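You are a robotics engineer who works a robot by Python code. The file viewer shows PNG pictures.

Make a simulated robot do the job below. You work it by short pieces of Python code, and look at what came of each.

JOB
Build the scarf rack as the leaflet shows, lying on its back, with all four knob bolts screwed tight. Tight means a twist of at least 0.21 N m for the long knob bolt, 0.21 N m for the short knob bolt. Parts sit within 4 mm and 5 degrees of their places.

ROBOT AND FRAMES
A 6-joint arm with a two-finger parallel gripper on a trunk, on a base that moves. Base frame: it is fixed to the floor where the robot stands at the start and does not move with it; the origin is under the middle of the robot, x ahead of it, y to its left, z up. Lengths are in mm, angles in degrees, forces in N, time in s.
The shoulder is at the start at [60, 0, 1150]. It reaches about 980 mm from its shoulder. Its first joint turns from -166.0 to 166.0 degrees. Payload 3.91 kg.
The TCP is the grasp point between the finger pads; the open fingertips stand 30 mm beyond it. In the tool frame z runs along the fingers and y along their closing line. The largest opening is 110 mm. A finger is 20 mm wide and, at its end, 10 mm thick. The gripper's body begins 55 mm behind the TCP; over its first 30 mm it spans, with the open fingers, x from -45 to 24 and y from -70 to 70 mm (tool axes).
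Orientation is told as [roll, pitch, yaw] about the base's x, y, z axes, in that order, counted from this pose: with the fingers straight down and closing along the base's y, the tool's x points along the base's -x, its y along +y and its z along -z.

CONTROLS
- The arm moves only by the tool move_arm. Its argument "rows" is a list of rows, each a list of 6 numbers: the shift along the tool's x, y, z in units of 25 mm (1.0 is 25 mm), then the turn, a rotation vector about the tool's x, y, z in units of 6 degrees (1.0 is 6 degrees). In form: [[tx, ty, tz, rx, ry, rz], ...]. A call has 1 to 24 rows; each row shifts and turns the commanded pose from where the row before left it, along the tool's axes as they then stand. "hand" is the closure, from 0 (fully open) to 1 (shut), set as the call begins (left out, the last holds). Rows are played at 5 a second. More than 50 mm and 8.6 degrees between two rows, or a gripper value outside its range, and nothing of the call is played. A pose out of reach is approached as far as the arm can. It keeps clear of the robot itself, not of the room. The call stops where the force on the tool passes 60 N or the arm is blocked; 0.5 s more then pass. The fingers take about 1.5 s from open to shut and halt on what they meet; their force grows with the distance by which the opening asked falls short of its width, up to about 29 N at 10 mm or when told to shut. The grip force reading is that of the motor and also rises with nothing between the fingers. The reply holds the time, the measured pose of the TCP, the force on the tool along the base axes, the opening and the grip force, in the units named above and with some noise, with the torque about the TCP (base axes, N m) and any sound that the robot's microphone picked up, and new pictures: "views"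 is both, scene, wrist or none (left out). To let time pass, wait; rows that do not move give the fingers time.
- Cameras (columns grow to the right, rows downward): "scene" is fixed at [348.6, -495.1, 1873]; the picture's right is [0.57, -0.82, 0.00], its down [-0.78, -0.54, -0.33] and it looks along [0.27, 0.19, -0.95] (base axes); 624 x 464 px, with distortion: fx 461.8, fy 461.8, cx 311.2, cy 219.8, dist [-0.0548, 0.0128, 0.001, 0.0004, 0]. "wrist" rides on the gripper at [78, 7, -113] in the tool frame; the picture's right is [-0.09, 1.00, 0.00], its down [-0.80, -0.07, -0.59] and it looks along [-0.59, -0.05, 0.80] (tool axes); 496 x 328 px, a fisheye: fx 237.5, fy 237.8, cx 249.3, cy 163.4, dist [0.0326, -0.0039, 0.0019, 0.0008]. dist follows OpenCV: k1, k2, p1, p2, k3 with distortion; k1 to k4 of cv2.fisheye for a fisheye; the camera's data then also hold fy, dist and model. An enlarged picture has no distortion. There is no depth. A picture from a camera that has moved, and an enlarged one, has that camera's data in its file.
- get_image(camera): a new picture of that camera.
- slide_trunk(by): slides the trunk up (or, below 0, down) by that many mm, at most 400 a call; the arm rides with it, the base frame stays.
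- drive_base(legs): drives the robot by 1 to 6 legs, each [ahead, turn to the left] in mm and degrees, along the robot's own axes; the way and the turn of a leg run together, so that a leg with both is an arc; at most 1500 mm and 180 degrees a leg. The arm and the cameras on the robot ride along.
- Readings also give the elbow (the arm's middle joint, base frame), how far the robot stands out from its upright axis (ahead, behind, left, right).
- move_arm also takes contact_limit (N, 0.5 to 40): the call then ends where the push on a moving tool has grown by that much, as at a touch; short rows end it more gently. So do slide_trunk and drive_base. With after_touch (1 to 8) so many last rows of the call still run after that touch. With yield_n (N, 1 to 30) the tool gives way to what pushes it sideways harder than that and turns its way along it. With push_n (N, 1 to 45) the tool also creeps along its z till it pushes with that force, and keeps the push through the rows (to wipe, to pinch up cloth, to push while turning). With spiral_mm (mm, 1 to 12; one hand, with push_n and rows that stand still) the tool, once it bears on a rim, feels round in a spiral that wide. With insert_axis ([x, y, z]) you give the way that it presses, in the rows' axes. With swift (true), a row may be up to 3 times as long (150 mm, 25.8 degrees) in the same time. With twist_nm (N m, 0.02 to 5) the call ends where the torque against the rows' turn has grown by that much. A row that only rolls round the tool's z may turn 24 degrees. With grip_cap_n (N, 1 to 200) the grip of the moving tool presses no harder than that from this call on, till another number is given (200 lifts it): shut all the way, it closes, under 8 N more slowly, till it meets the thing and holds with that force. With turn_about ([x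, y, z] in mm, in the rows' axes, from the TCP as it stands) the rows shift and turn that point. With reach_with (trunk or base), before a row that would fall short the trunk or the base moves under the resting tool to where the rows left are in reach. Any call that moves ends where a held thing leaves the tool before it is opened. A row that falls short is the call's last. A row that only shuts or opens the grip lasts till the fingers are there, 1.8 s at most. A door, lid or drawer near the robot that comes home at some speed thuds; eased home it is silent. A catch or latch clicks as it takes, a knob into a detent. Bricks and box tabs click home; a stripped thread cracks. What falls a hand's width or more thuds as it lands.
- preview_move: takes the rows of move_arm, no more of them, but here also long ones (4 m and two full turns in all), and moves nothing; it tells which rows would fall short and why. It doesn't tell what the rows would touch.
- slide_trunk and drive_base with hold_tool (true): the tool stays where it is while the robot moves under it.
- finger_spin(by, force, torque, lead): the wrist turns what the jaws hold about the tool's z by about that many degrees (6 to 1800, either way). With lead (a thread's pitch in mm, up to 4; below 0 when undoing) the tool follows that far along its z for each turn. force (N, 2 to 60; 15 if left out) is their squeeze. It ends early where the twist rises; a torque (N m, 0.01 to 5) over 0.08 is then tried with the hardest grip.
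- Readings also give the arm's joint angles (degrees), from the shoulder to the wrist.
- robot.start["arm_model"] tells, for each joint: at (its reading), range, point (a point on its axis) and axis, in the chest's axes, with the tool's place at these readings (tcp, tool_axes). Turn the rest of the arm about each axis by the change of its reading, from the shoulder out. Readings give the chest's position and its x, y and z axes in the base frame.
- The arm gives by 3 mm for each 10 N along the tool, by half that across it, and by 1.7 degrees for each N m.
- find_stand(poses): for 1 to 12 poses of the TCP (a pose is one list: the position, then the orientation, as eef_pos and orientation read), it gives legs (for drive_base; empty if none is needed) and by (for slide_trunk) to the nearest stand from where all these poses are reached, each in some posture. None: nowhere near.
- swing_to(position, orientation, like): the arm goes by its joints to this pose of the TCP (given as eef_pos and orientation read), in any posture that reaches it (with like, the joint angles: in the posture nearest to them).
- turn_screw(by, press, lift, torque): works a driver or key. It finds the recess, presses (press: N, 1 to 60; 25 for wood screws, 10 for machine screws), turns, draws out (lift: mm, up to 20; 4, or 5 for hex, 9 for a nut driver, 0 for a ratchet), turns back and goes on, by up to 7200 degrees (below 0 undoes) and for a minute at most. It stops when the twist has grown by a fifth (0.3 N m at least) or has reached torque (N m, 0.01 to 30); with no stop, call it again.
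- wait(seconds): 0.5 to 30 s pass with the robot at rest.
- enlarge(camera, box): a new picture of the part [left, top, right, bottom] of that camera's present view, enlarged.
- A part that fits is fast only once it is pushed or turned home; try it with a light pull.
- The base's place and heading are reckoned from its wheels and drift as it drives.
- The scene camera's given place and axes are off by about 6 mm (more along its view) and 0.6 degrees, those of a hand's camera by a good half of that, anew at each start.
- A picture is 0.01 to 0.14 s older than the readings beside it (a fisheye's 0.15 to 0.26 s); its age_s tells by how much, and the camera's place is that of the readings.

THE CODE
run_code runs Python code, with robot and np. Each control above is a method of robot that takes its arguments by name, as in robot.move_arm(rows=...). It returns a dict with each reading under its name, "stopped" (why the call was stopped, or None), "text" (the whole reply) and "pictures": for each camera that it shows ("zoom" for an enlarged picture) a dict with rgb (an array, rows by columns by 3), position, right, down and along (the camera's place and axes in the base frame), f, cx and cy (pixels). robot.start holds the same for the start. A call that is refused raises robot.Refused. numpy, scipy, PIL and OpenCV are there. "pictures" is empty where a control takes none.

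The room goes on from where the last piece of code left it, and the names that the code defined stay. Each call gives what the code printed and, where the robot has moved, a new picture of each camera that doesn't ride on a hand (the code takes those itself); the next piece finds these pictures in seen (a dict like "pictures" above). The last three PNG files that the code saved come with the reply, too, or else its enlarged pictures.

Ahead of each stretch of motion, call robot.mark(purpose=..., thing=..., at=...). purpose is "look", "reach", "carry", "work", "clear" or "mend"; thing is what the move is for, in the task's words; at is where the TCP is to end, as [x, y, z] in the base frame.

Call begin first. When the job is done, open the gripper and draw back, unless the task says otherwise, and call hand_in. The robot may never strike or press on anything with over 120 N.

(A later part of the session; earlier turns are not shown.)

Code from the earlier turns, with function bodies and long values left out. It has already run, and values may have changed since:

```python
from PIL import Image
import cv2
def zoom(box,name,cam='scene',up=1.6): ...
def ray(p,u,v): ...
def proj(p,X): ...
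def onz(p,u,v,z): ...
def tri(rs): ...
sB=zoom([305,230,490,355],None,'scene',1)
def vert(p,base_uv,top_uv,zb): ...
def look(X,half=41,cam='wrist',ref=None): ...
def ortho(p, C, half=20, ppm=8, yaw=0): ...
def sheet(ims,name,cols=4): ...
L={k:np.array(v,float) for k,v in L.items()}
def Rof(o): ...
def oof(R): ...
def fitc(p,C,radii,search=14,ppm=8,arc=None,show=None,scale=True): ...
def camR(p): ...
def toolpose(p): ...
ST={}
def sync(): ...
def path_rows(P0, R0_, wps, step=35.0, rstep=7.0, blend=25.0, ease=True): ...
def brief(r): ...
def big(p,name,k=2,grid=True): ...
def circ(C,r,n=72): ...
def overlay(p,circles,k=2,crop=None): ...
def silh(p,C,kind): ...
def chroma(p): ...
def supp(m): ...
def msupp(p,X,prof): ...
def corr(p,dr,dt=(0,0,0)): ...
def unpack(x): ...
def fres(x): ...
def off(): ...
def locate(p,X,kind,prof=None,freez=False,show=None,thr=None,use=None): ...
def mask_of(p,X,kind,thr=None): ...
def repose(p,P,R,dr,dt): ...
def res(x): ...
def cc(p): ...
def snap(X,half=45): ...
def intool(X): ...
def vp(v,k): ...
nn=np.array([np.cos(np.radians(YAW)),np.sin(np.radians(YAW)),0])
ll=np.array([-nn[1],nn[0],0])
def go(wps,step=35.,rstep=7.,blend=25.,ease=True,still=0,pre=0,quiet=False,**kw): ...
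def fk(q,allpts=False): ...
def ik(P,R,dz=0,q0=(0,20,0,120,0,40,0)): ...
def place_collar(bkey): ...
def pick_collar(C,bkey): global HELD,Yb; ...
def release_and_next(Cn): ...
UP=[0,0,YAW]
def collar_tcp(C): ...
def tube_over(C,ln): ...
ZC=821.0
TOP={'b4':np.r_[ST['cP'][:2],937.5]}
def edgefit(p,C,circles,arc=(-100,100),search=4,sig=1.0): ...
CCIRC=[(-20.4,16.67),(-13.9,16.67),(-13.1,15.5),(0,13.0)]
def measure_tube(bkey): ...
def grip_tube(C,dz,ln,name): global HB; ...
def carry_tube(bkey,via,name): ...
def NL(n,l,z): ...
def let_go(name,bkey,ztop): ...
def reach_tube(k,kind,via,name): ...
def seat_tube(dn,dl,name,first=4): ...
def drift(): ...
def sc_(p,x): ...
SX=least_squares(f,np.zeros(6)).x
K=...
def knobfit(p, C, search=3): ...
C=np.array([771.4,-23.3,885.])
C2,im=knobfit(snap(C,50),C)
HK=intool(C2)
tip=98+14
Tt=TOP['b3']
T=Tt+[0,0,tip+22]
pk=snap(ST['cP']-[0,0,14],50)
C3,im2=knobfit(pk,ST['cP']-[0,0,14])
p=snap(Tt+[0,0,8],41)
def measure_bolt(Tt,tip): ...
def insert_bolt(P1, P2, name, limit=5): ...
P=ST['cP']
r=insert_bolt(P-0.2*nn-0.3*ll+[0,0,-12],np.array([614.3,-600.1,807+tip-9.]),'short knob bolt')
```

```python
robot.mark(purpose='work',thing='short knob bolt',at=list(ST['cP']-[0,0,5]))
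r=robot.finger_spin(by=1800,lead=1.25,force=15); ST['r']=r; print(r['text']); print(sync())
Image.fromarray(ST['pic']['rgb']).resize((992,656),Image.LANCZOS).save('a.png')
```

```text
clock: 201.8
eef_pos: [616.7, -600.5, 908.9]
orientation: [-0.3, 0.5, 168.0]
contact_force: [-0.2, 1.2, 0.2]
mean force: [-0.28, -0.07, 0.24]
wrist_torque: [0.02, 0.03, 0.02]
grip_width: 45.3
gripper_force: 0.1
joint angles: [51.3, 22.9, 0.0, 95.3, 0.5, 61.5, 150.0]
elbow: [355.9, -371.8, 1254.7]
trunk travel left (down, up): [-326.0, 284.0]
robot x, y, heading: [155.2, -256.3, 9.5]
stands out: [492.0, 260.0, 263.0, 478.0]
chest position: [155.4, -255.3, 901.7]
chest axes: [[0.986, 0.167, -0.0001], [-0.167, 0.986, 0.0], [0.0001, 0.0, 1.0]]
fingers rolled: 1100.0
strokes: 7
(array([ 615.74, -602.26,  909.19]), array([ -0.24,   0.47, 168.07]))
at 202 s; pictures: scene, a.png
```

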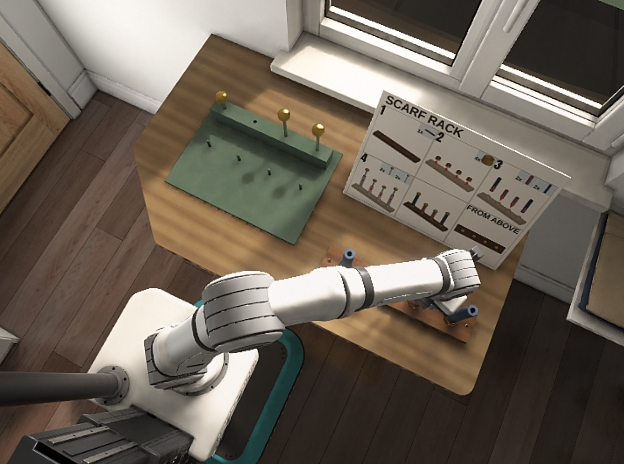

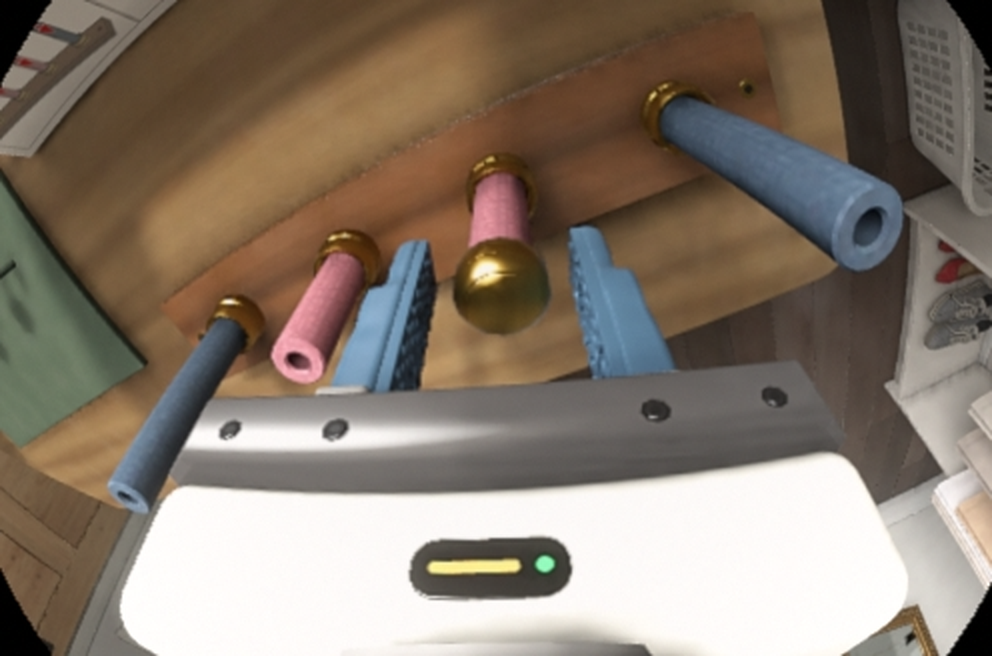

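```python
def resync():
    r=ST['r']; sync(); ST['cP']=(ST['P']+np.array(r['eef_pos'])-[1.5,0.7,-0.5])/2; ST['cR']=ST['R'].copy()
resync()
Cc=edgefit(snap(np.r_[L['b3'][:2],ZC],41),np.r_[L['b3'][:2],ZC-1],CCIRC,search=4); print('collar',Cc)
for z in (892,895,898):
    C3,im=knobfit(snap(np.r_[Cc[:2],895],50),np.r_[Cc[:2],z],search=4); print(z,C3,intool(C3))
Image.fromarray(im).save('a.png')
zoom([395,275,485,345],'b.png')
```

```text
collar [ 613.42 -601.82  820.  ]
892 [ 613.02 -600.62  892.  ] [-2.77 -0.5  17.28]
895 [ 614.42 -601.42  895.  ] [-1.21 -0.02 14.29]
898 [ 615.62 -602.02  898.  ] [ 0.11  0.3  11.3 ]
at 202 s; pictures: a.png, b.png
```

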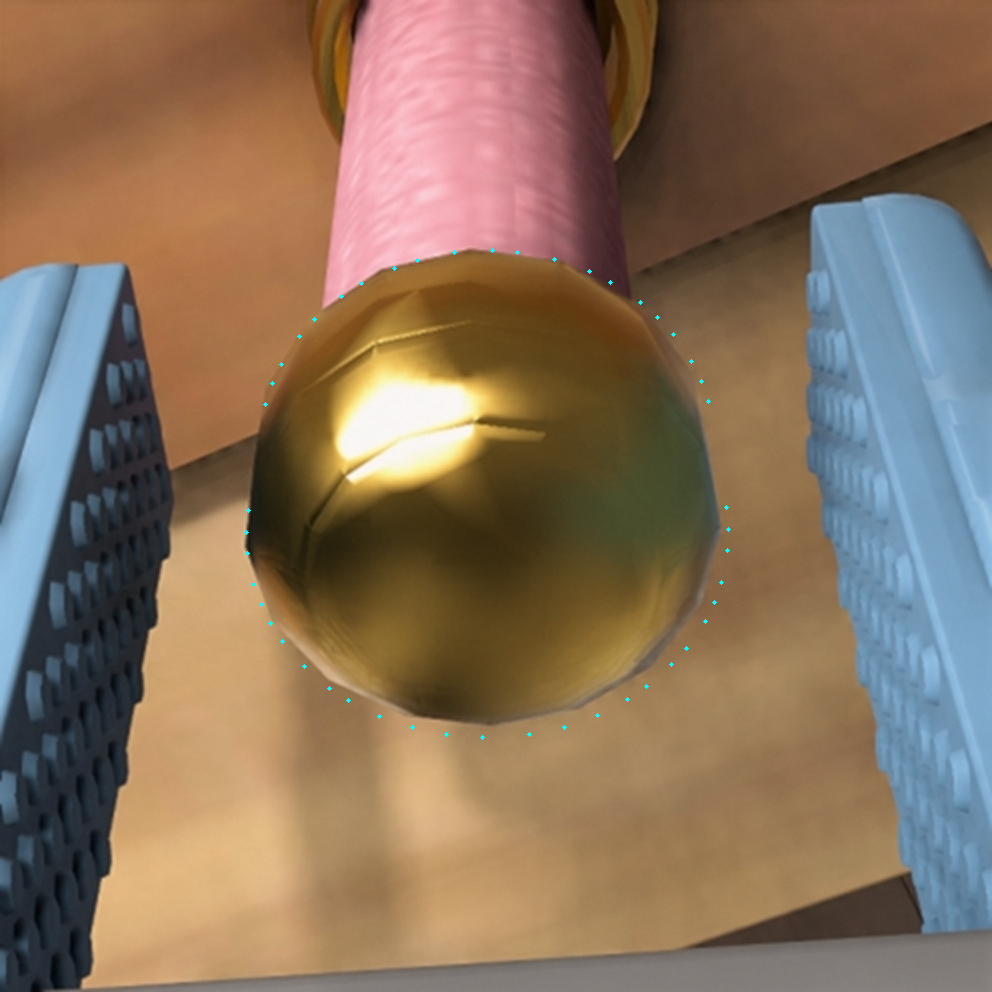

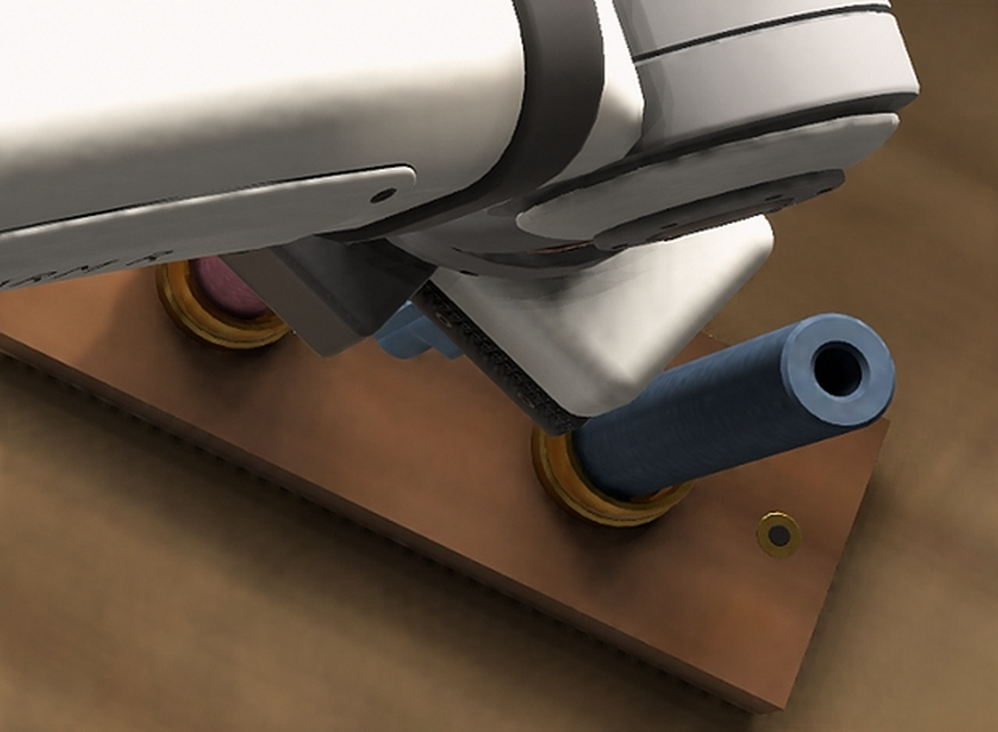

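```python
def board_check():
    zz=zoom([305,230,490,355],None,'scene',1); q=sc_(zz,SX); out=[]
    for uv in [(79.5,120),(542.5,340.5)]:
        u,v=int(uv[0]),int(uv[1]); t=sB['rgb'][v-8:v+9,u-8:u+9]; w=zz['rgb'][max(0,v-40):v+41,max(0,u-40):u+41]
        m=cv2.matchTemplate(w,t,cv2.TM_CCOEFF_NORMED); _,mx,_,loc=cv2.minMaxLoc(m); d=np.array(loc)-32
        out.append((round(mx,2),(onz(q,uv[0]+d[0],uv[1]+d[1],801)-onz(q,*uv,801))[:2]))
    print('board ends moved',out); return zz
zz=board_check()
robot.mark(purpose='work',thing='short knob bolt',at=list(ST['cP']-[0,0,2]))
r=robot.finger_spin(by=900,lead=1.25,force=15); ST['r']=r; print(r['text']); resync()
zz=board_check()
Image.fromarray(ST['pic']['rgb']).resize((992,656),Image.LANCZOS).save('a.png')
```

```text
board ends moved [(0.91, array([ 0.2 , -1.59])), (0.81, array([ 0.18, -1.45]))]
clock: 253.3
eef_pos: [615.8, -599.8, 907.3]
orientation: [-0.5, -0.6, 51.8]
contact_force: [-0.2, 0.8, -0.9]
mean force: [0.08, -0.13, -0.04]
wrist_torque: [-0.02, 0.01, 0.0]
grip_width: 45.9
gripper_force: 0.0
joint angles: [51.4, 22.9, 0.0, 95.5, 0.7, 61.2, -93.9]
elbow: [355.9, -371.8, 1254.7]
trunk travel left (down, up): [-326.0, 284.0]
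robot x, y, heading: [155.2, -256.3, 9.5]
stands out: [451.0, 260.0, 263.0, 488.0]
chest position: [155.4, -255.3, 901.7]
chest axes: [[0.986, 0.167, -0.0001], [-0.167, 0.986, 0.0], [0.0001, 0.0, 1.0]]
fingers rolled: 416.0
strokes: 6
stopped: it turns too hard, or the strokes slip, at about 0.40 N m
board ends moved [(0.91, array([ 0.81, -1.18])), (0.74, array([ 0.18, -1.45]))]
at 253 s; pictures: scene, a.png
```

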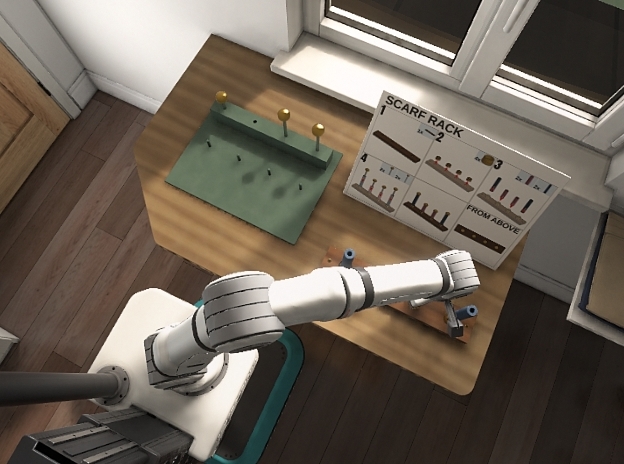

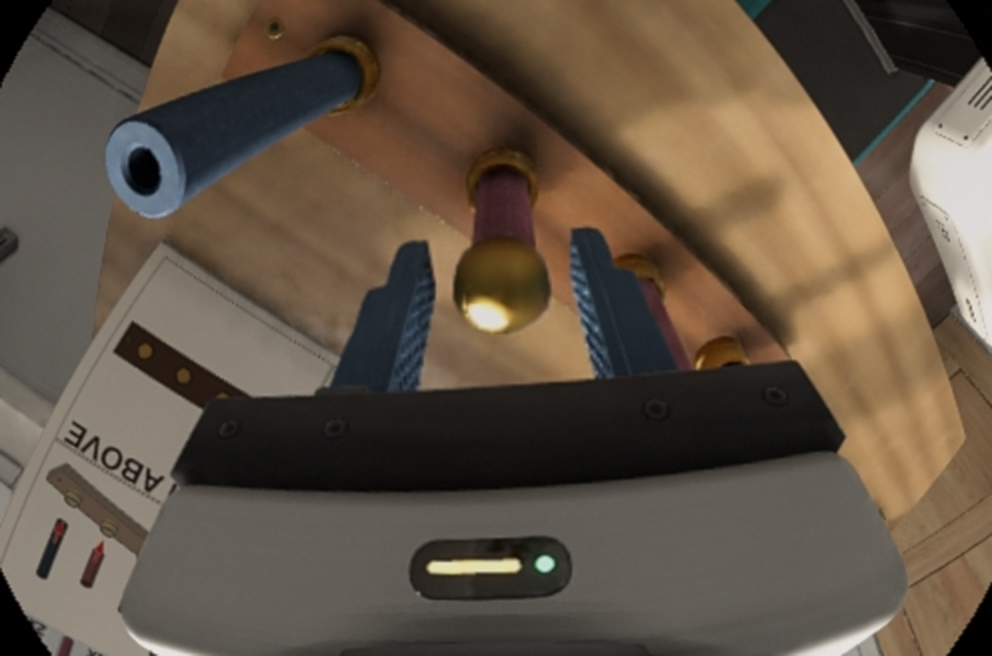

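```python
def reach_knob(key,name,via):
    k=K[key]; robot.mark(purpose='reach',thing=name,at=list(k+[0,0,14]))
    go(via+[(k+[0,0,52],UP)],blend=30,step=45,still=4,hand=0.5)
    print('drift',drift())
    C,im=knobfit(snap(k,50),k,search=4); print(C,k); Image.fromarray(im).save('a.png'); return C
P=ST['cP']; k=K['k1']
robot.mark(purpose='clear',thing='short knob bolt',at=list(P+[0,0,85]))
C=reach_knob('k1','short knob bolt',[(P+[0,0,85],None),(NL(700,k@ll-40,985),UP)])
zoom([365,255,485,345],'b.png')
```

```text
t 258.0 cmd [759.4  67.  937. ] cam-cmd [-1.15  1.7  -2.73] eef-cmd [ 0.5  2.  -2. ] o [-0.2  -0.4   9.27] F [0.4, 0.1, 0.0] [0.04, 0.1, 0.01] T [0.02, 0.0, 0.03] w 55.0 0.0 rows 23
drift [-0.78  1.4  -1.41]
[760.6  63.8 885. ] [759.4  67.  885. ]
at 258 s; pictures: scene, a.png, b.png
```

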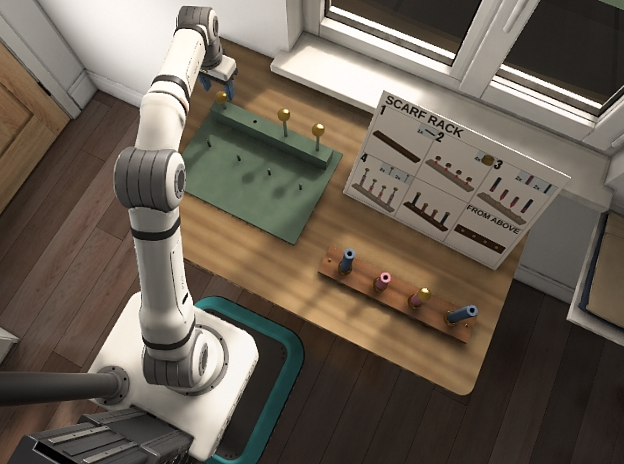

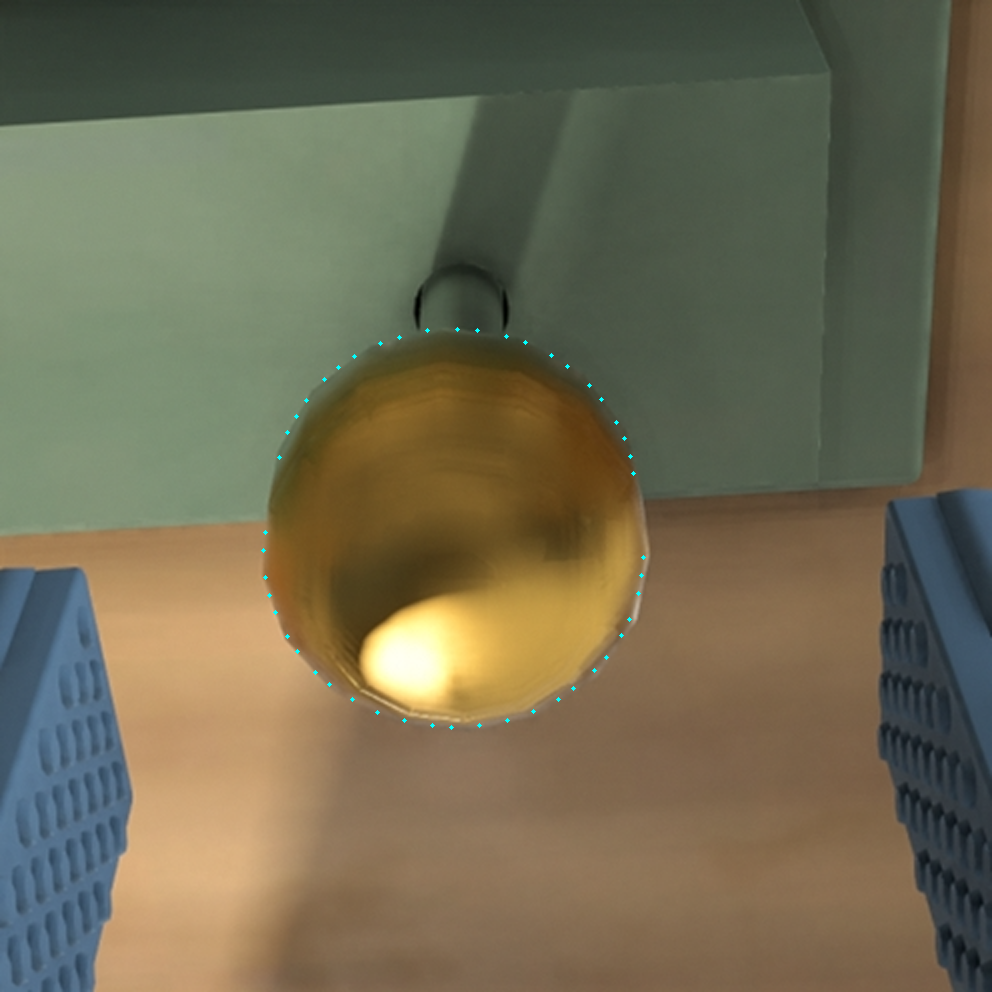

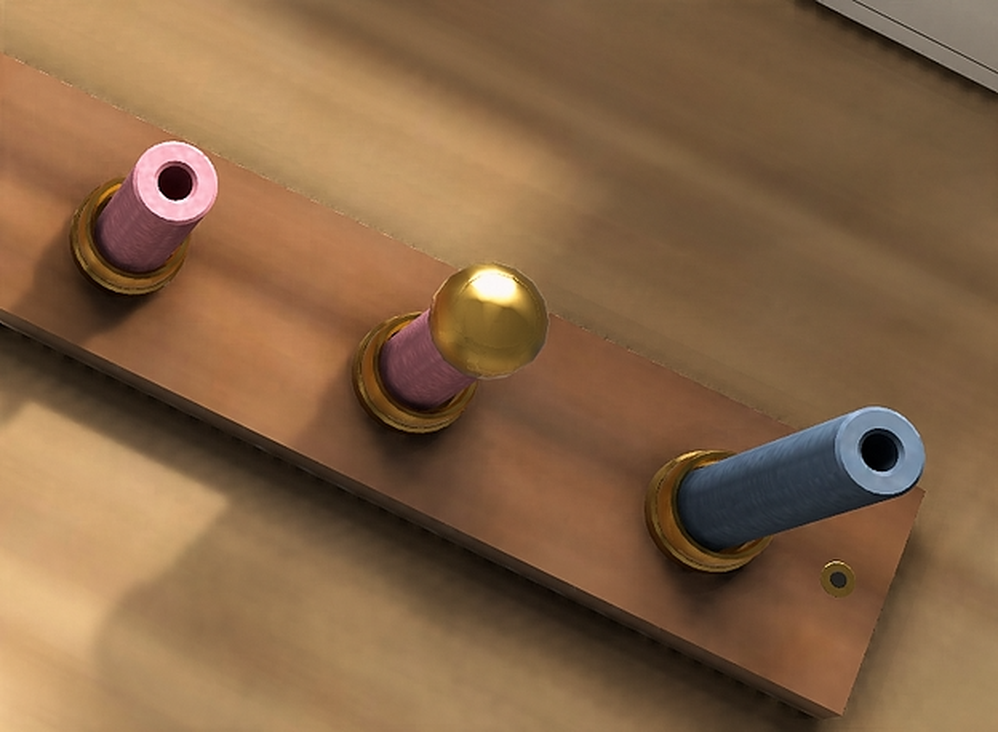

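```python
def anchor(f=0.8):
    d=f*drift(); ST['cP']=ST['cP']+d; ST['cR']=ST['R'].copy(); return d
d=anchor(); C,_=knobfit(snap(K['k1'],50),K['k1'],search=4); print(C)
def around_knob(C,name):
    G=C+[0,0,14]; robot.mark(purpose='reach',thing=name,at=list(G))
    go([(G,UP)],step=25,still=2)
    C2,im=knobfit(snap(C,50),C); h=intool(C2); print(C2,h,drift()); Image.fromarray(im).save('a.png'); return h
h=around_knob(C,'short knob bolt')
```

```text
[759.6  65.2 885. ]
t 259.3 cmd [759.6  65.2 899. ] cam-cmd [ 0.94 -1.6  -0.56] eef-cmd [ 2.  -0.2 -0.6] o [-0.    0.27  8.71] F [-0.7, 0.2, -0.1] [0.12, -0.29, 0.08] T [0.02, -0.02, 0.01] w 55.0 0.0 rows 5
[758.2  66.4 885. ] [ 1.14  1.4  14.01] [ 1.02 -1.35  0.37]
at 259 s; pictures: scene, a.png
```

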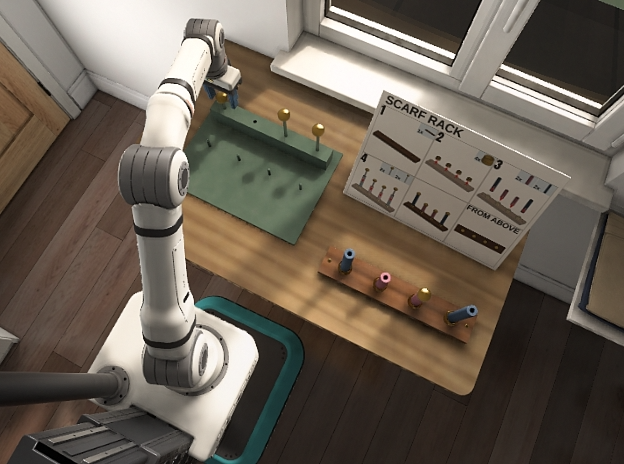

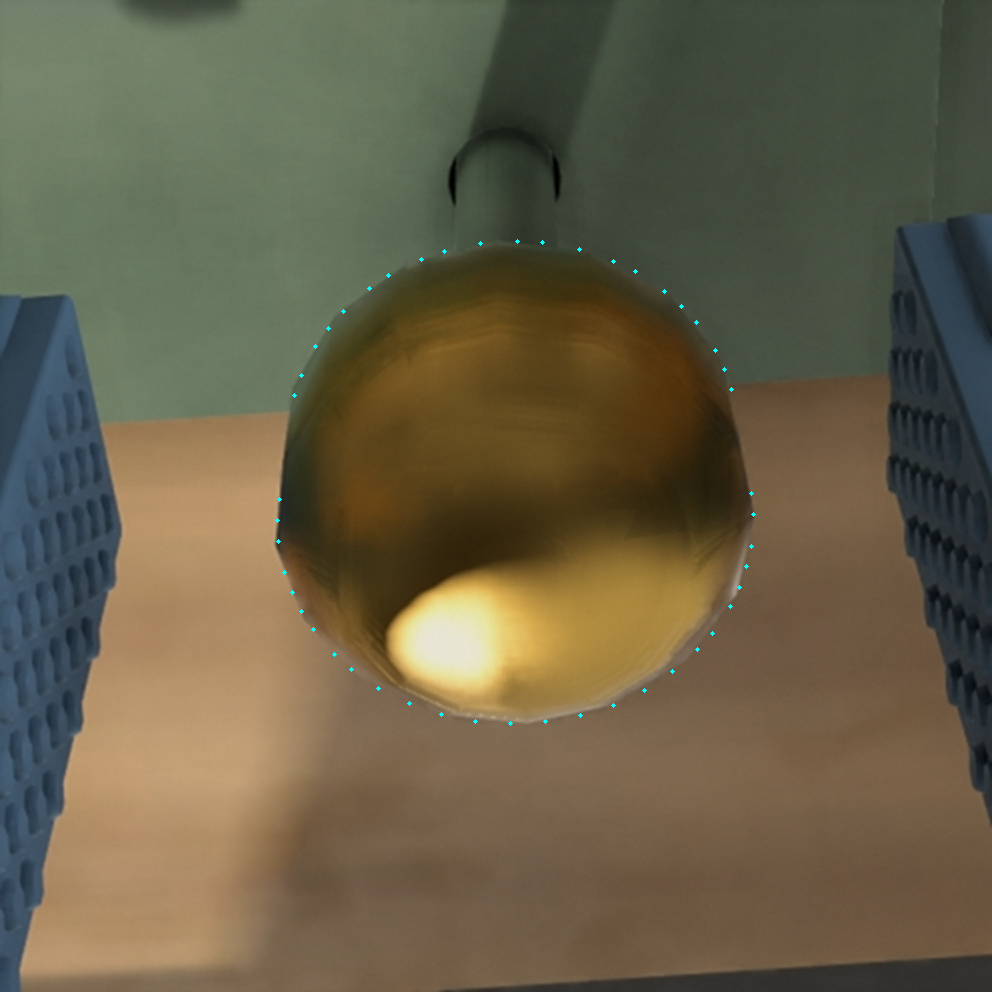

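```python
def grip_knob(h,C):
    r=go([(ST['cP']-0.8*h[0]*nn+0.9*h[1]*ll,None)],ease=False,hand=1.0,still=4)
    C2,im=knobfit(snap(C,50),C); print('in hand',intool(C2)); assert 27<r['grip_width']<32
ST['cR']=Rof([0,0.2,8.75]); ST['cP']+=[0.6,-0.8,0]
r=go([(ST['cP']-0.8*h[0]*nn+0.9*h[1]*ll,UP)],ease=False,hand=1.0,still=4)
C2,im=knobfit(snap(C,50),C); print('in hand',intool(C2)); assert 27<r['grip_width']<32
P=ST['cP']; Tt=TOP['b2']+[0.2,-1.0,0]; T=Tt+[0,0,tip+9]
robot.mark(purpose='carry',thing='short knob bolt',at=list(Tt+[0,0,25]))
go([(P+[0,0,85],None),(NL(680,-130,1020),None),(NL(570,-560,1035),None),(T+[0,0,22],None),(T,None)],blend=25,step=46,still=0)
robot.move_arm(rows=[[0.]*6]*4); ST['r']=robot.wait(seconds=0.5); sync()
dn,dl,T2=measure_bolt(Tt,tip)
```

```text
t 260.4 cmd [759.1  65.5 899. ] cam-cmd [ 0.48 -0.17 -0.83] eef-cmd [ 1.1  0.1 -0.4] o [0.08 0.31 9.21] F [0.0, -0.3, -0.4] [-0.39, 0.08, 0.48] T [0.01, 0.02, -0.02] w 28.9 28.5 rows 5
in hand [ 0.67 -0.2  14.  ]
t 264.4 cmd [ 600.82 -513.09 1008.3 ] cam-cmd [ 2.09 -1.81 -1.34] eef-cmd [ 1.38 -0.31 -1.9 ] o [0.08 0.25 9.17] F [1.2, 0.0, -1.5]  T [-0.02, -0.01, 0.05] w 28.9 29.0 rows 18
tip off -0.4541893981840629 0.3126689032628091 top [ 600.51 -512.14  887.3 ] shift 0.7135660263406574 0.5532097872051226 drift [ 1.42 -1.24 -0.4 ]
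at 266 s; pictures: scene, a.png
```

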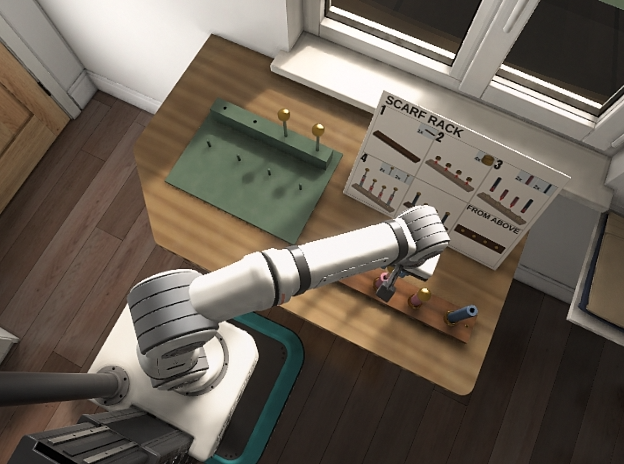

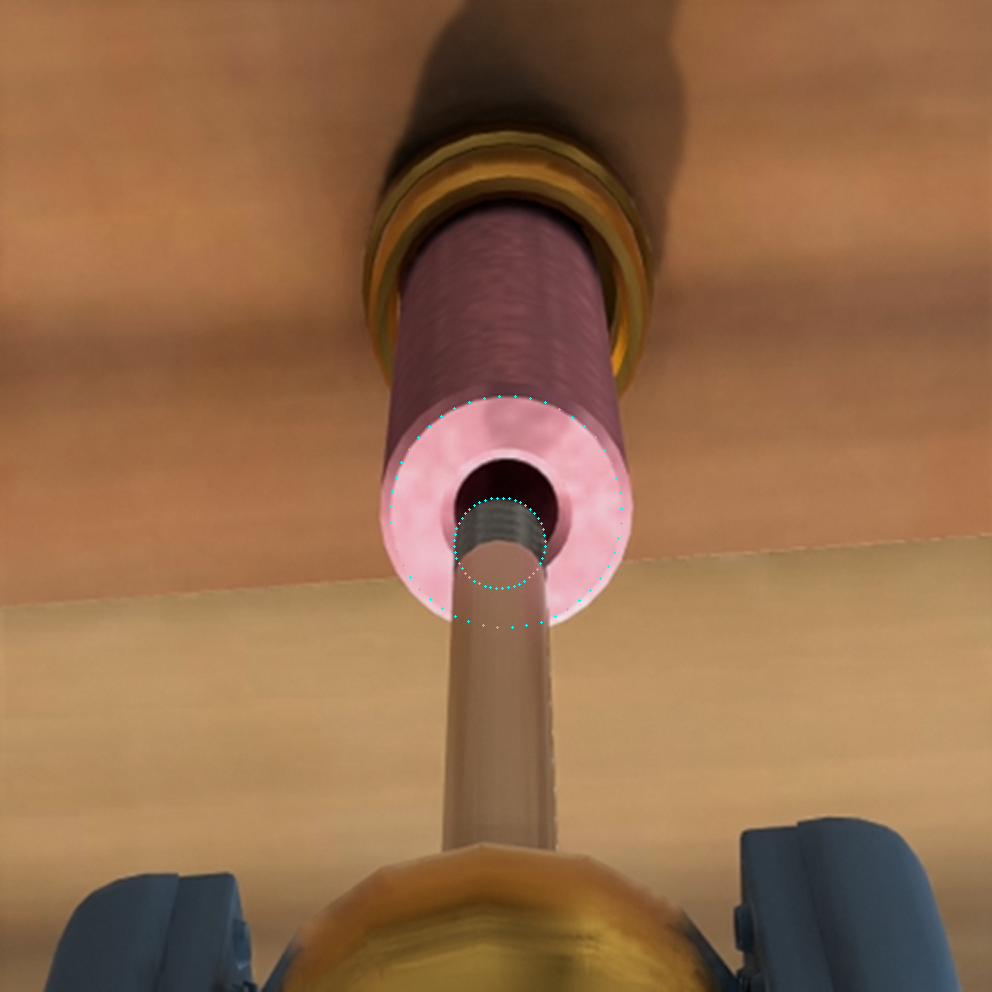

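```python
ST['cR']=Rof([0.05,0.2,9.1])
P=ST['cP']+0.4*nn+0.6*ll
r=insert_bolt(P+[0,0,-14],np.r_[P[:2],907.],'short knob bolt')
big(snap(Tt,60),'a.png',1)
```

```text
stopped in row 18: the force on the tool changed by as much as was asked; the commanded pose now lies on the row's line, as far along as the tool got rows 4 5 9
clock: 271.5
eef_pos: [602.6, -511.6, 912.3]
orientation: [0.0, 0.3, 9.2]
contact_force: [2.1, 1.1, -1.9]
wrist_torque: [-0.03, -0.01, -0.01]
grip_width: 28.9
gripper_force: 29.1
joint angles: [44.0, 14.4, 0.0, 107.3, -0.1, 58.5, -43.5]
elbow: [325.3, -319.3, 1281.1]
joints allow a turn about the tool's z of: [210.0, -130.0]
trunk travel left (down, up): [-326.0, 284.0]
robot x, y, heading: [155.2, -256.3, 9.5]
stands out: [457.0, 260.0, 263.0, 385.0]
chest position: [155.7, -255.2, 901.7]
chest axes: [[0.986, 0.167, -0.0004], [-0.167, 0.986, 0.0], [0.0004, 0.0001, 1.0]]
stopped in row 18: the force on the tool changed by as much as was asked; the commanded pose now lies on the row's line, as far along as the tool got
cam [ 601.46 -512.27  911.26] [0.11 0.17 9.14] cmd [ 601.12 -512.43  912.73]
at 271 s; pictures: scene, a.png
```

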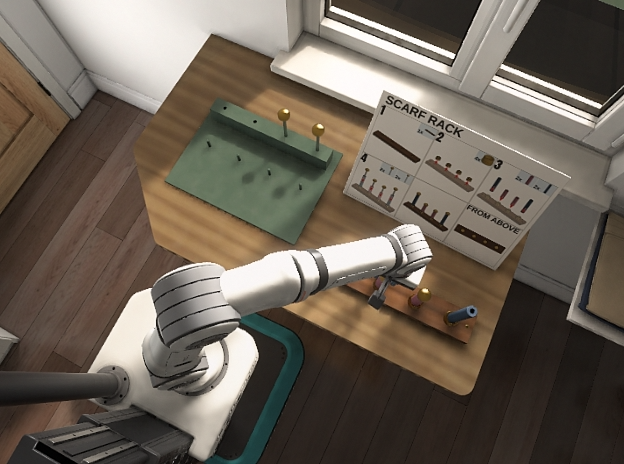

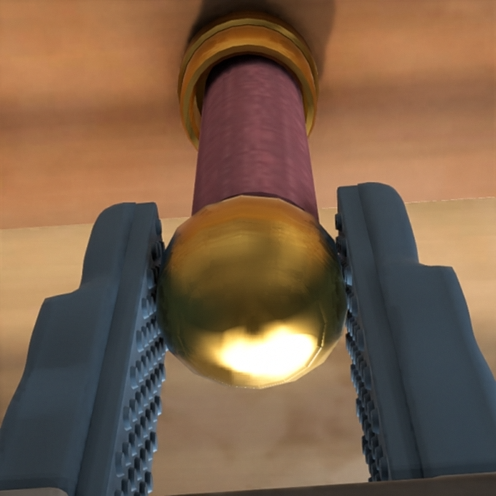

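```python
def spin(name,by=1800,torque=0.32):
    robot.mark(purpose='work',thing=name,at=list(ST['cP']-[0,0,4]))
    r=robot.finger_spin(by=by,lead=1.25,force=15,torque=torque); ST['r']=r
    print('\n'.join(l for l in r['text'].split('\n') if l.split(':')[0] not in ('elbow','trunk travel left (down, up)','robot x, y, heading','stands out','chest position','chest axes')))
    resync(); board_check(); Image.fromarray(ST['pic']['rgb']).save('a.png'); return r
r=spin('short knob bolt')
```

```text
clock: 332.3
eef_pos: [602.5, -511.1, 907.6]
orientation: [0.0, 0.1, 178.9]
contact_force: [0.2, -0.5, -0.4]
mean force: [-0.06, -0.14, 0.09]
wrist_torque: [0.01, 0.01, 0.0]
grip_width: 45.5
gripper_force: 0.2
joint angles: [44.1, 14.6, 0.0, 107.8, 0.0, 57.5, 146.6]
fingers rolled: 1090.0
strokes: 7
board ends moved [(0.26, array([-27.96,   7.03])), (0.7, array([-1.39, -1.53]))]
at 332 s; pictures: scene, a.png
```

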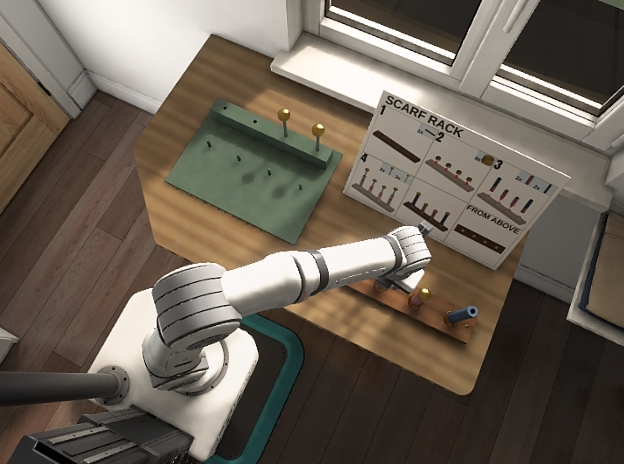

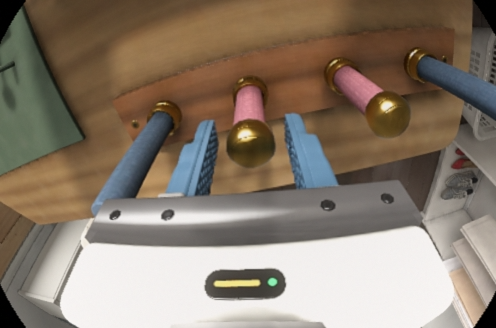

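```python
r=spin('short knob bolt',by=900)
```

```text
clock: 400.3
eef_pos: [603.7, -511.7, 904.5]
orientation: [-0.1, 0.6, -40.0]
contact_force: [0.5, 0.2, 0.5]
mean force: [-0.07, -0.06, 0.07]
wrist_torque: [0.03, -0.02, 0.02]
grip_width: 45.5
gripper_force: 0.1
joint angles: [44.1, 15.3, 0.0, 107.3, 0.0, 58.2, 5.6]
fingers rolled: 639.0
strokes: 8
board ends moved [(0.39, array([ 6.36, 31.25])), (0.81, array([-1.39, -1.53]))]
at 400 s; pictures: scene, a.png
```

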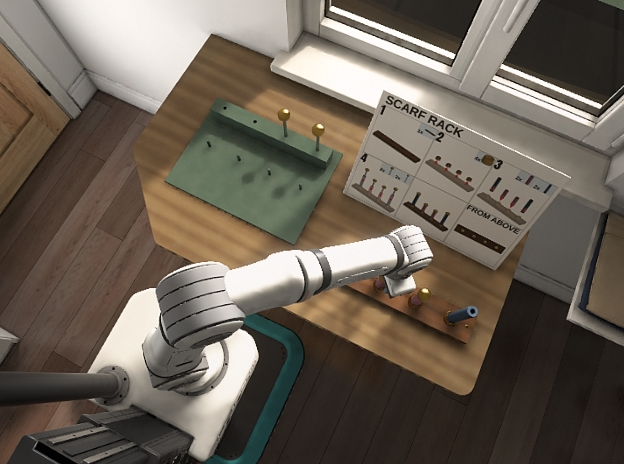

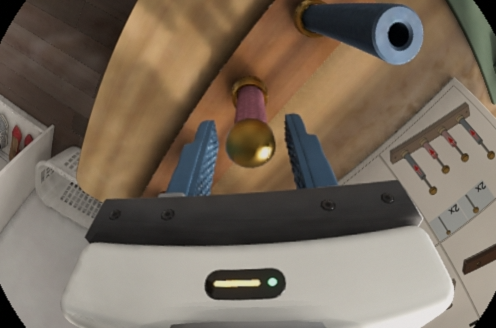

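```python
print(ST['r']['text'][-300:]); print(ST['cP'],oof(ST['cR']))
Cc=edgefit(snap(np.r_[L['b2'][:2],ZC],41),np.r_[L['b2'][:2],ZC-1],CCIRC,search=4); print('collar',Cc)
ims=[]
for z in (890,893,896):
    C3,im=knobfit(snap(np.r_[Cc[:2],893],50),np.r_[Cc[:2],z],search=4); print(z,C3,intool(C3)); ims.append(im)
Image.fromarray(ims[1]).save('a.png')
```

```text
.4, -324.5, 1276.8]
trunk travel left (down, up): [-326.0, 284.0]
robot x, y, heading: [155.2, -256.3, 9.5]
stands out: [458.0, 260.0, 263.0, 387.0]
chest position: [155.4, -255.3, 901.7]
chest axes: [[0.986, 0.167, -0.0001], [-0.167, 0.986, 0.0], [0.0001, 0.0, 1.0]]
fingers rolled: 639.0
strokes: 8
[ 601.73 -512.47  905.45] [ -0.08   0.67 -40.08]
collar [ 600.07 -512.47  820.  ]
890 [ 603.07 -513.67  890.  ] [-1.98 -0.03 15.43]
893 [ 601.47 -512.67  893.  ] [-0.07 -0.3  12.45]
896 [ 599.47 -511.07  896.  ] [ 2.52 -0.37  9.48]
at 400 s; pictures: a.png
```

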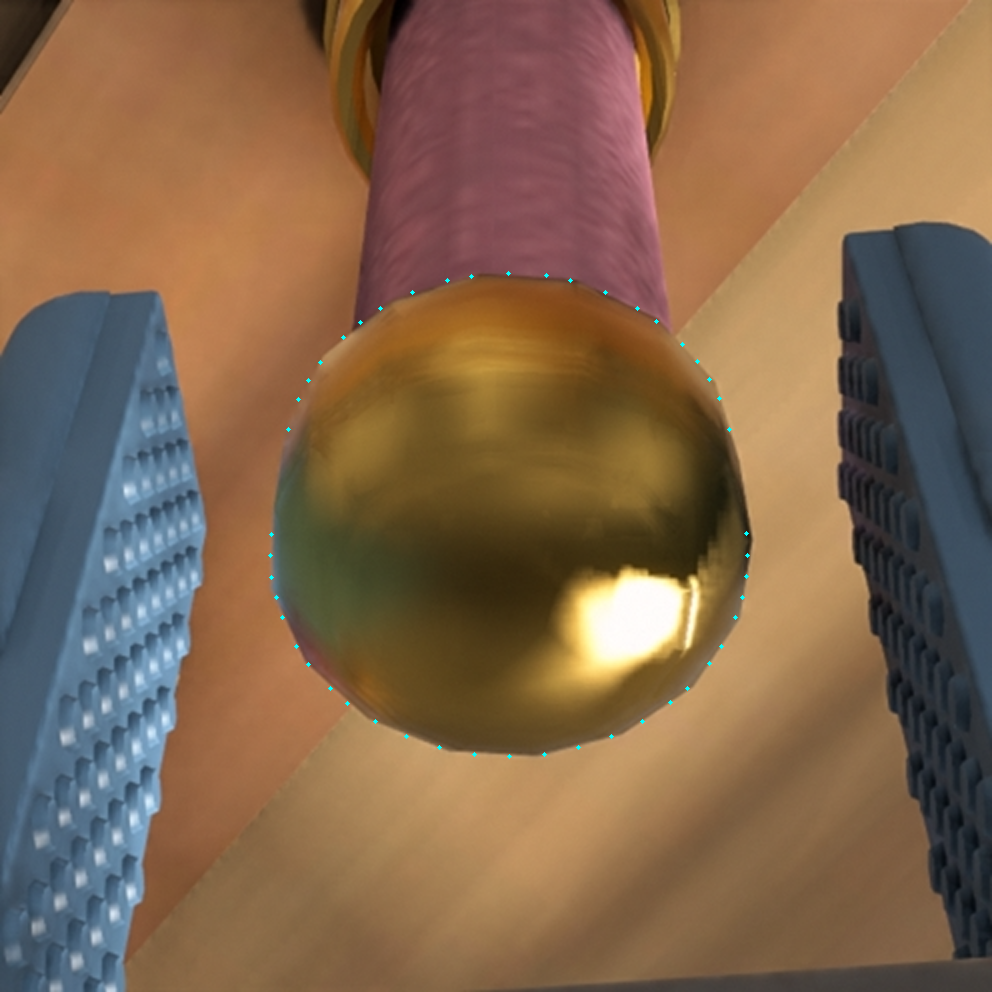

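```python
def twist(name,deg=2.0,n=24,limit=0.30):
    robot.mark(purpose='work',thing=name,at=list(ST['cP']))
    r=robot.move_arm(rows=[[0,0,0,0,0,deg/6]]*n,twist_nm=limit); ST['r']=r
    print('\n'.join(l for l in r['text'].split('\n') if l.split(':')[0] not in ('elbow','trunk travel left (down, up)','robot x, y, heading','stands out','chest position','chest axes')))
    print(sync()); return r
robot.mark(purpose='work',thing='short knob bolt',at=list(ST['cP']))
r=go([(ST['cP']+[-0.2,-0.2,0],[0,0.2,-40.1])],ease=False,hand=1.0,still=4)
r=twist('short knob bolt')
board_check();
```

```text
t 401.4 cmd [ 601.53 -512.67  905.45] cam-cmd [ 0.52 -0.03  0.2 ] eef-cmd [ 2.07  0.87 -0.55] o [  0.11   0.1  -40.  ] F [3.1, 0.9, -0.7] [1.73, 0.41, 0.08] T [-0.12, 0.02, -0.02] w 29.0 29.4 rows 5
clock: 402.4
eef_pos: [603.4, -511.7, 905.0]
orientation: [0.1, -0.1, -42.2]
contact_force: [0.2, 0.3, 1.5]
wrist_torque: [-0.03, -0.01, -0.19]
grip_width: 29.0
gripper_force: 28.9
joint angles: [44.2, 14.9, 0.0, 107.8, 0.1, 57.4, 7.6]
joints allow a turn about the tool's z of: [160.0, -180.0]
stopped in row 3: the torque grew by the amount asked; the commanded pose is now the measured one
(array([ 601.38, -511.61,  906.1 ]), array([  0.14,  -0.02, -42.11]))
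board ends moved [(0.31, array([ 2.87, 29.75])), (0.82, array([-1.39, -1.53]))]
at 402 s; pictures: scene, 363_zoom.png
```

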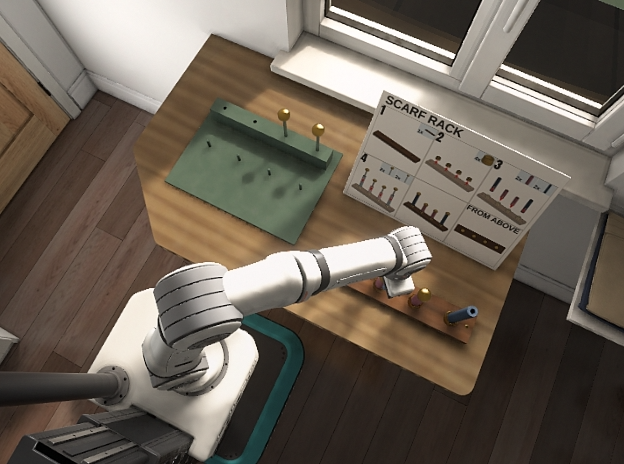

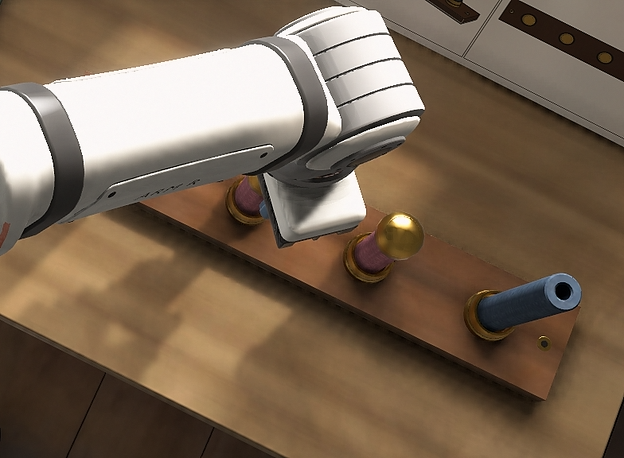

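```python
def hold_twist(name,goal=0.29,maxsteps=8,first=0.6):
    robot.mark(purpose='work',thing=name,at=list(ST['cP']))
    d=first; tot=0
    for i in range(maxsteps):
        r=robot.move_arm(rows=[[0,0,0,0,0,d/6],[0.]*6,[0.]*6]); ST['r']=r; tot+=d; sync()
        tz=r['wrist_torque'][2]; print(round(tot,2),'torque',r['wrist_torque'],'yaw',r['orientation'][2],oof(ST['R'])[2].round(2),'F',r.get('mean force'),[l for l in r['text'].split('\n') if 'sound' in l or 'heard' in l or 'crack' in l])
        if tz>=goal: break
        d=float(np.clip((goal+0.03-tz)*2.5,0.3,1.5))
    return tz
tz=hold_twist('short knob bolt',first=0.8)
```

```text
0.8 torque [0.01, -0.01, 0.35] yaw -42.2 -42.12 F [-0.32, -0.08, 0.65] []
at 403 s; pictures: scene
```

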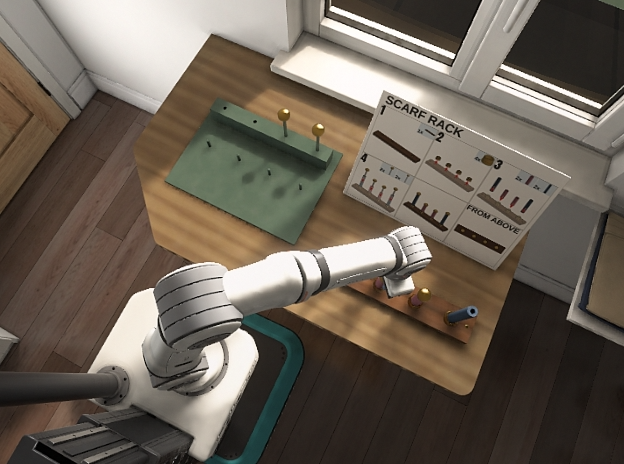

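```python
def release_knob(name):
    robot.mark(purpose='clear',thing=name,at=list(ST['cP']+[0,0,60]))
    ST['r']=robot.move_arm(rows=[[0.]*6]*2,hand=0.55); resync(); ST['cP']=ST['cP']+[0.3,-0.1,0.7]
def reach_knob(key,name,via):
    k=K[key]; robot.mark(purpose='reach',thing=name,at=list(k+[0,0,14]))
    go(via+[(k+[0,0,52],UP)],blend=30,step=42,still=5,hand=0.5)
    print('drift',drift())
    C,im=knobfit(snap(k,50),k,search=4); print(C,k); Image.fromarray(im).save('a.png'); return C
release_knob('short knob bolt')
P=ST['cP']; k=K['k3']
C=reach_knob('k3','long knob bolt',[(P+[0,0,95],None),(NL(690,k@ll-30,1010),UP)])
zz=board_check(); big(zz,'b.png',1.5)
```

```text
t 408.1 cmd [ 783.5 -112.6  987.4] cam-cmd [ 0.39  0.44 -1.43] eef-cmd [ 0.8  0.9 -2. ] o [0.   0.17 9.15] F [-0.2, -0.3, 0.5] [0.5, 0.23, -0.1] T [-0.01, 0.0, -0.01] w 55.2 0.0 rows 20
drift [ 0.14  0.22 -0.77]
[ 783.7 -113.   935.4] [ 783.5 -112.6  935.4]
board ends moved [(0.92, array([ 0.81, -1.18])), (0.83, array([-1.39, -1.53]))]
at 408 s; pictures: scene, a.png, b.png
```

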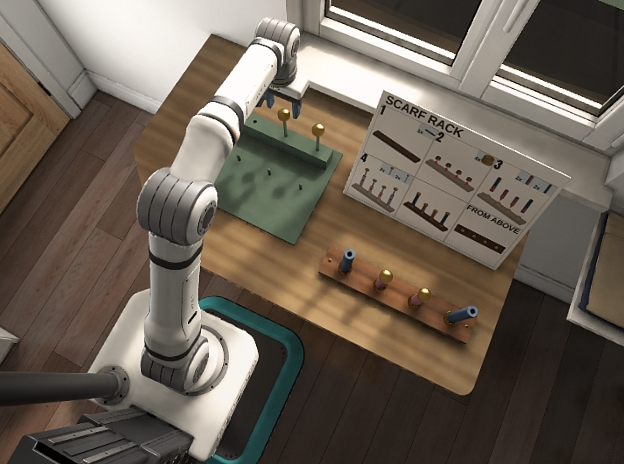

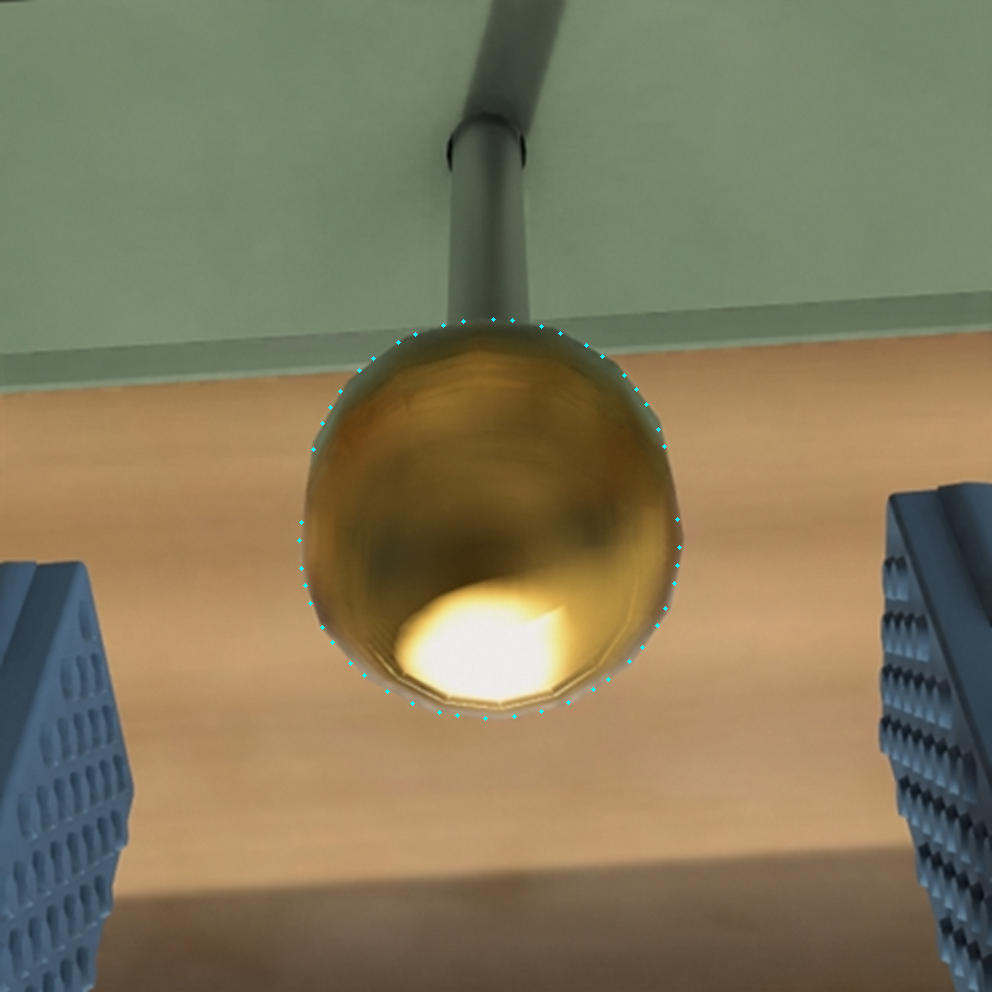

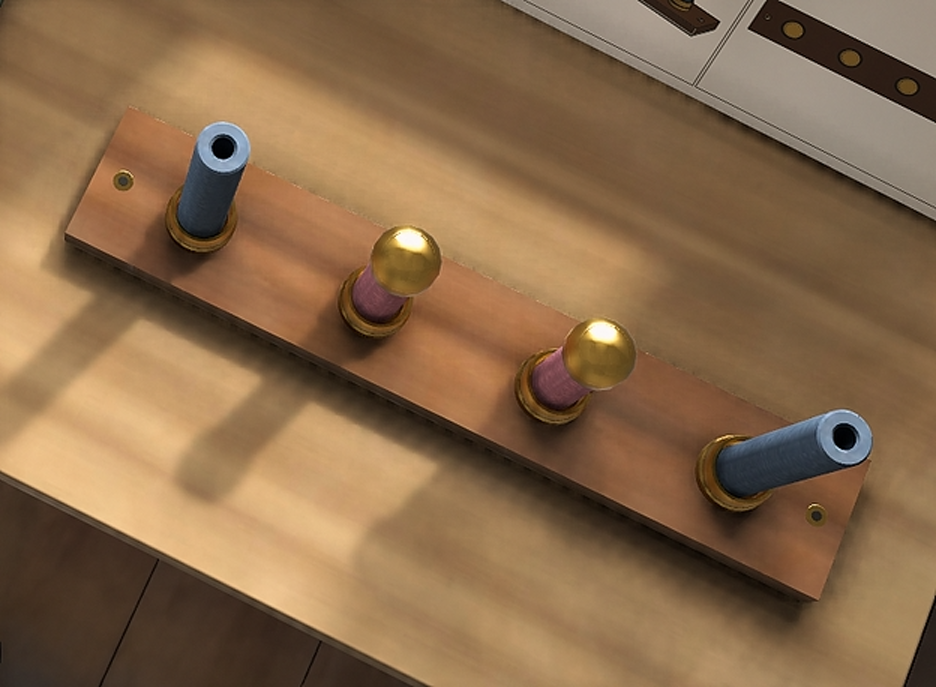

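```python
h=around_knob(C-0.6*nn,'long knob bolt')
assert np.abs(h[:2]).max()<2.5
grip_knob(h,C)
tip=162.4
P=ST['cP']; Tt=np.array([626.3,-688.5,937.5]); T=Tt+[0,0,tip+11]
robot.mark(purpose='carry',thing='long knob bolt',at=list(Tt+[0,0,25]))
go([(P+[0,0,85],None),(NL(670,-275,1095),None),(NL(565,-690,1135),None),(T+[0,0,20],None),(T,None)],blend=25,step=44,still=5)
dn,dl,T2=measure_bolt(Tt,tip)
```

```text
t 409.2 cmd [ 783.11 -113.09  949.4 ] cam-cmd [-0.03  0.67 -1.8 ] eef-cmd [ 1.89  0.49 -1.6 ] o [0.01 0.08 9.07] F [-0.3, -0.6, 0.3] [0.06, 0.15, -0.1] T [-0.03, 0.04, -0.02] w 55.2 0.1 rows 5
[ 783.51 -112.89  935.4 ] [-0.44  0.13 14.  ] [ 0.48  0.13 -0.75]
t 411.4 cmd [ 783.44 -112.92  949.4 ] cam-cmd [ 0.09  0.58 -1.54] eef-cmd [ 2.06  0.42 -1.4 ] o [0.01 0.1  9.06] F [0.2, -0.7, 0.0] [0.21, 0.29, 0.1] T [0.02, -0.02, -0.02] w 29.1 29.0 rows 5
in hand [-0.24 -0.32 14.  ]
t 416.3 cmd [ 626.3 -688.5 1110.9] cam-cmd [-2.97  3.2   1.7 ] eef-cmd [-1.1  1.5  1.7] o [0.08 0.29 9.11] F [0.9, -0.9, -2.3] [0.15, -0.23, -1.82] T [-0.01, 0.01, 0.01] w 29.1 28.9 rows 24
tip off 1.1538124307894362 -0.18650931048954458 top [ 630.49 -691.39  937.5 ] shift 3.358760073548855 -3.554122131820427 drift [-2.48  1.9   2.65]
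at 416 s; pictures: scene, a.png
```

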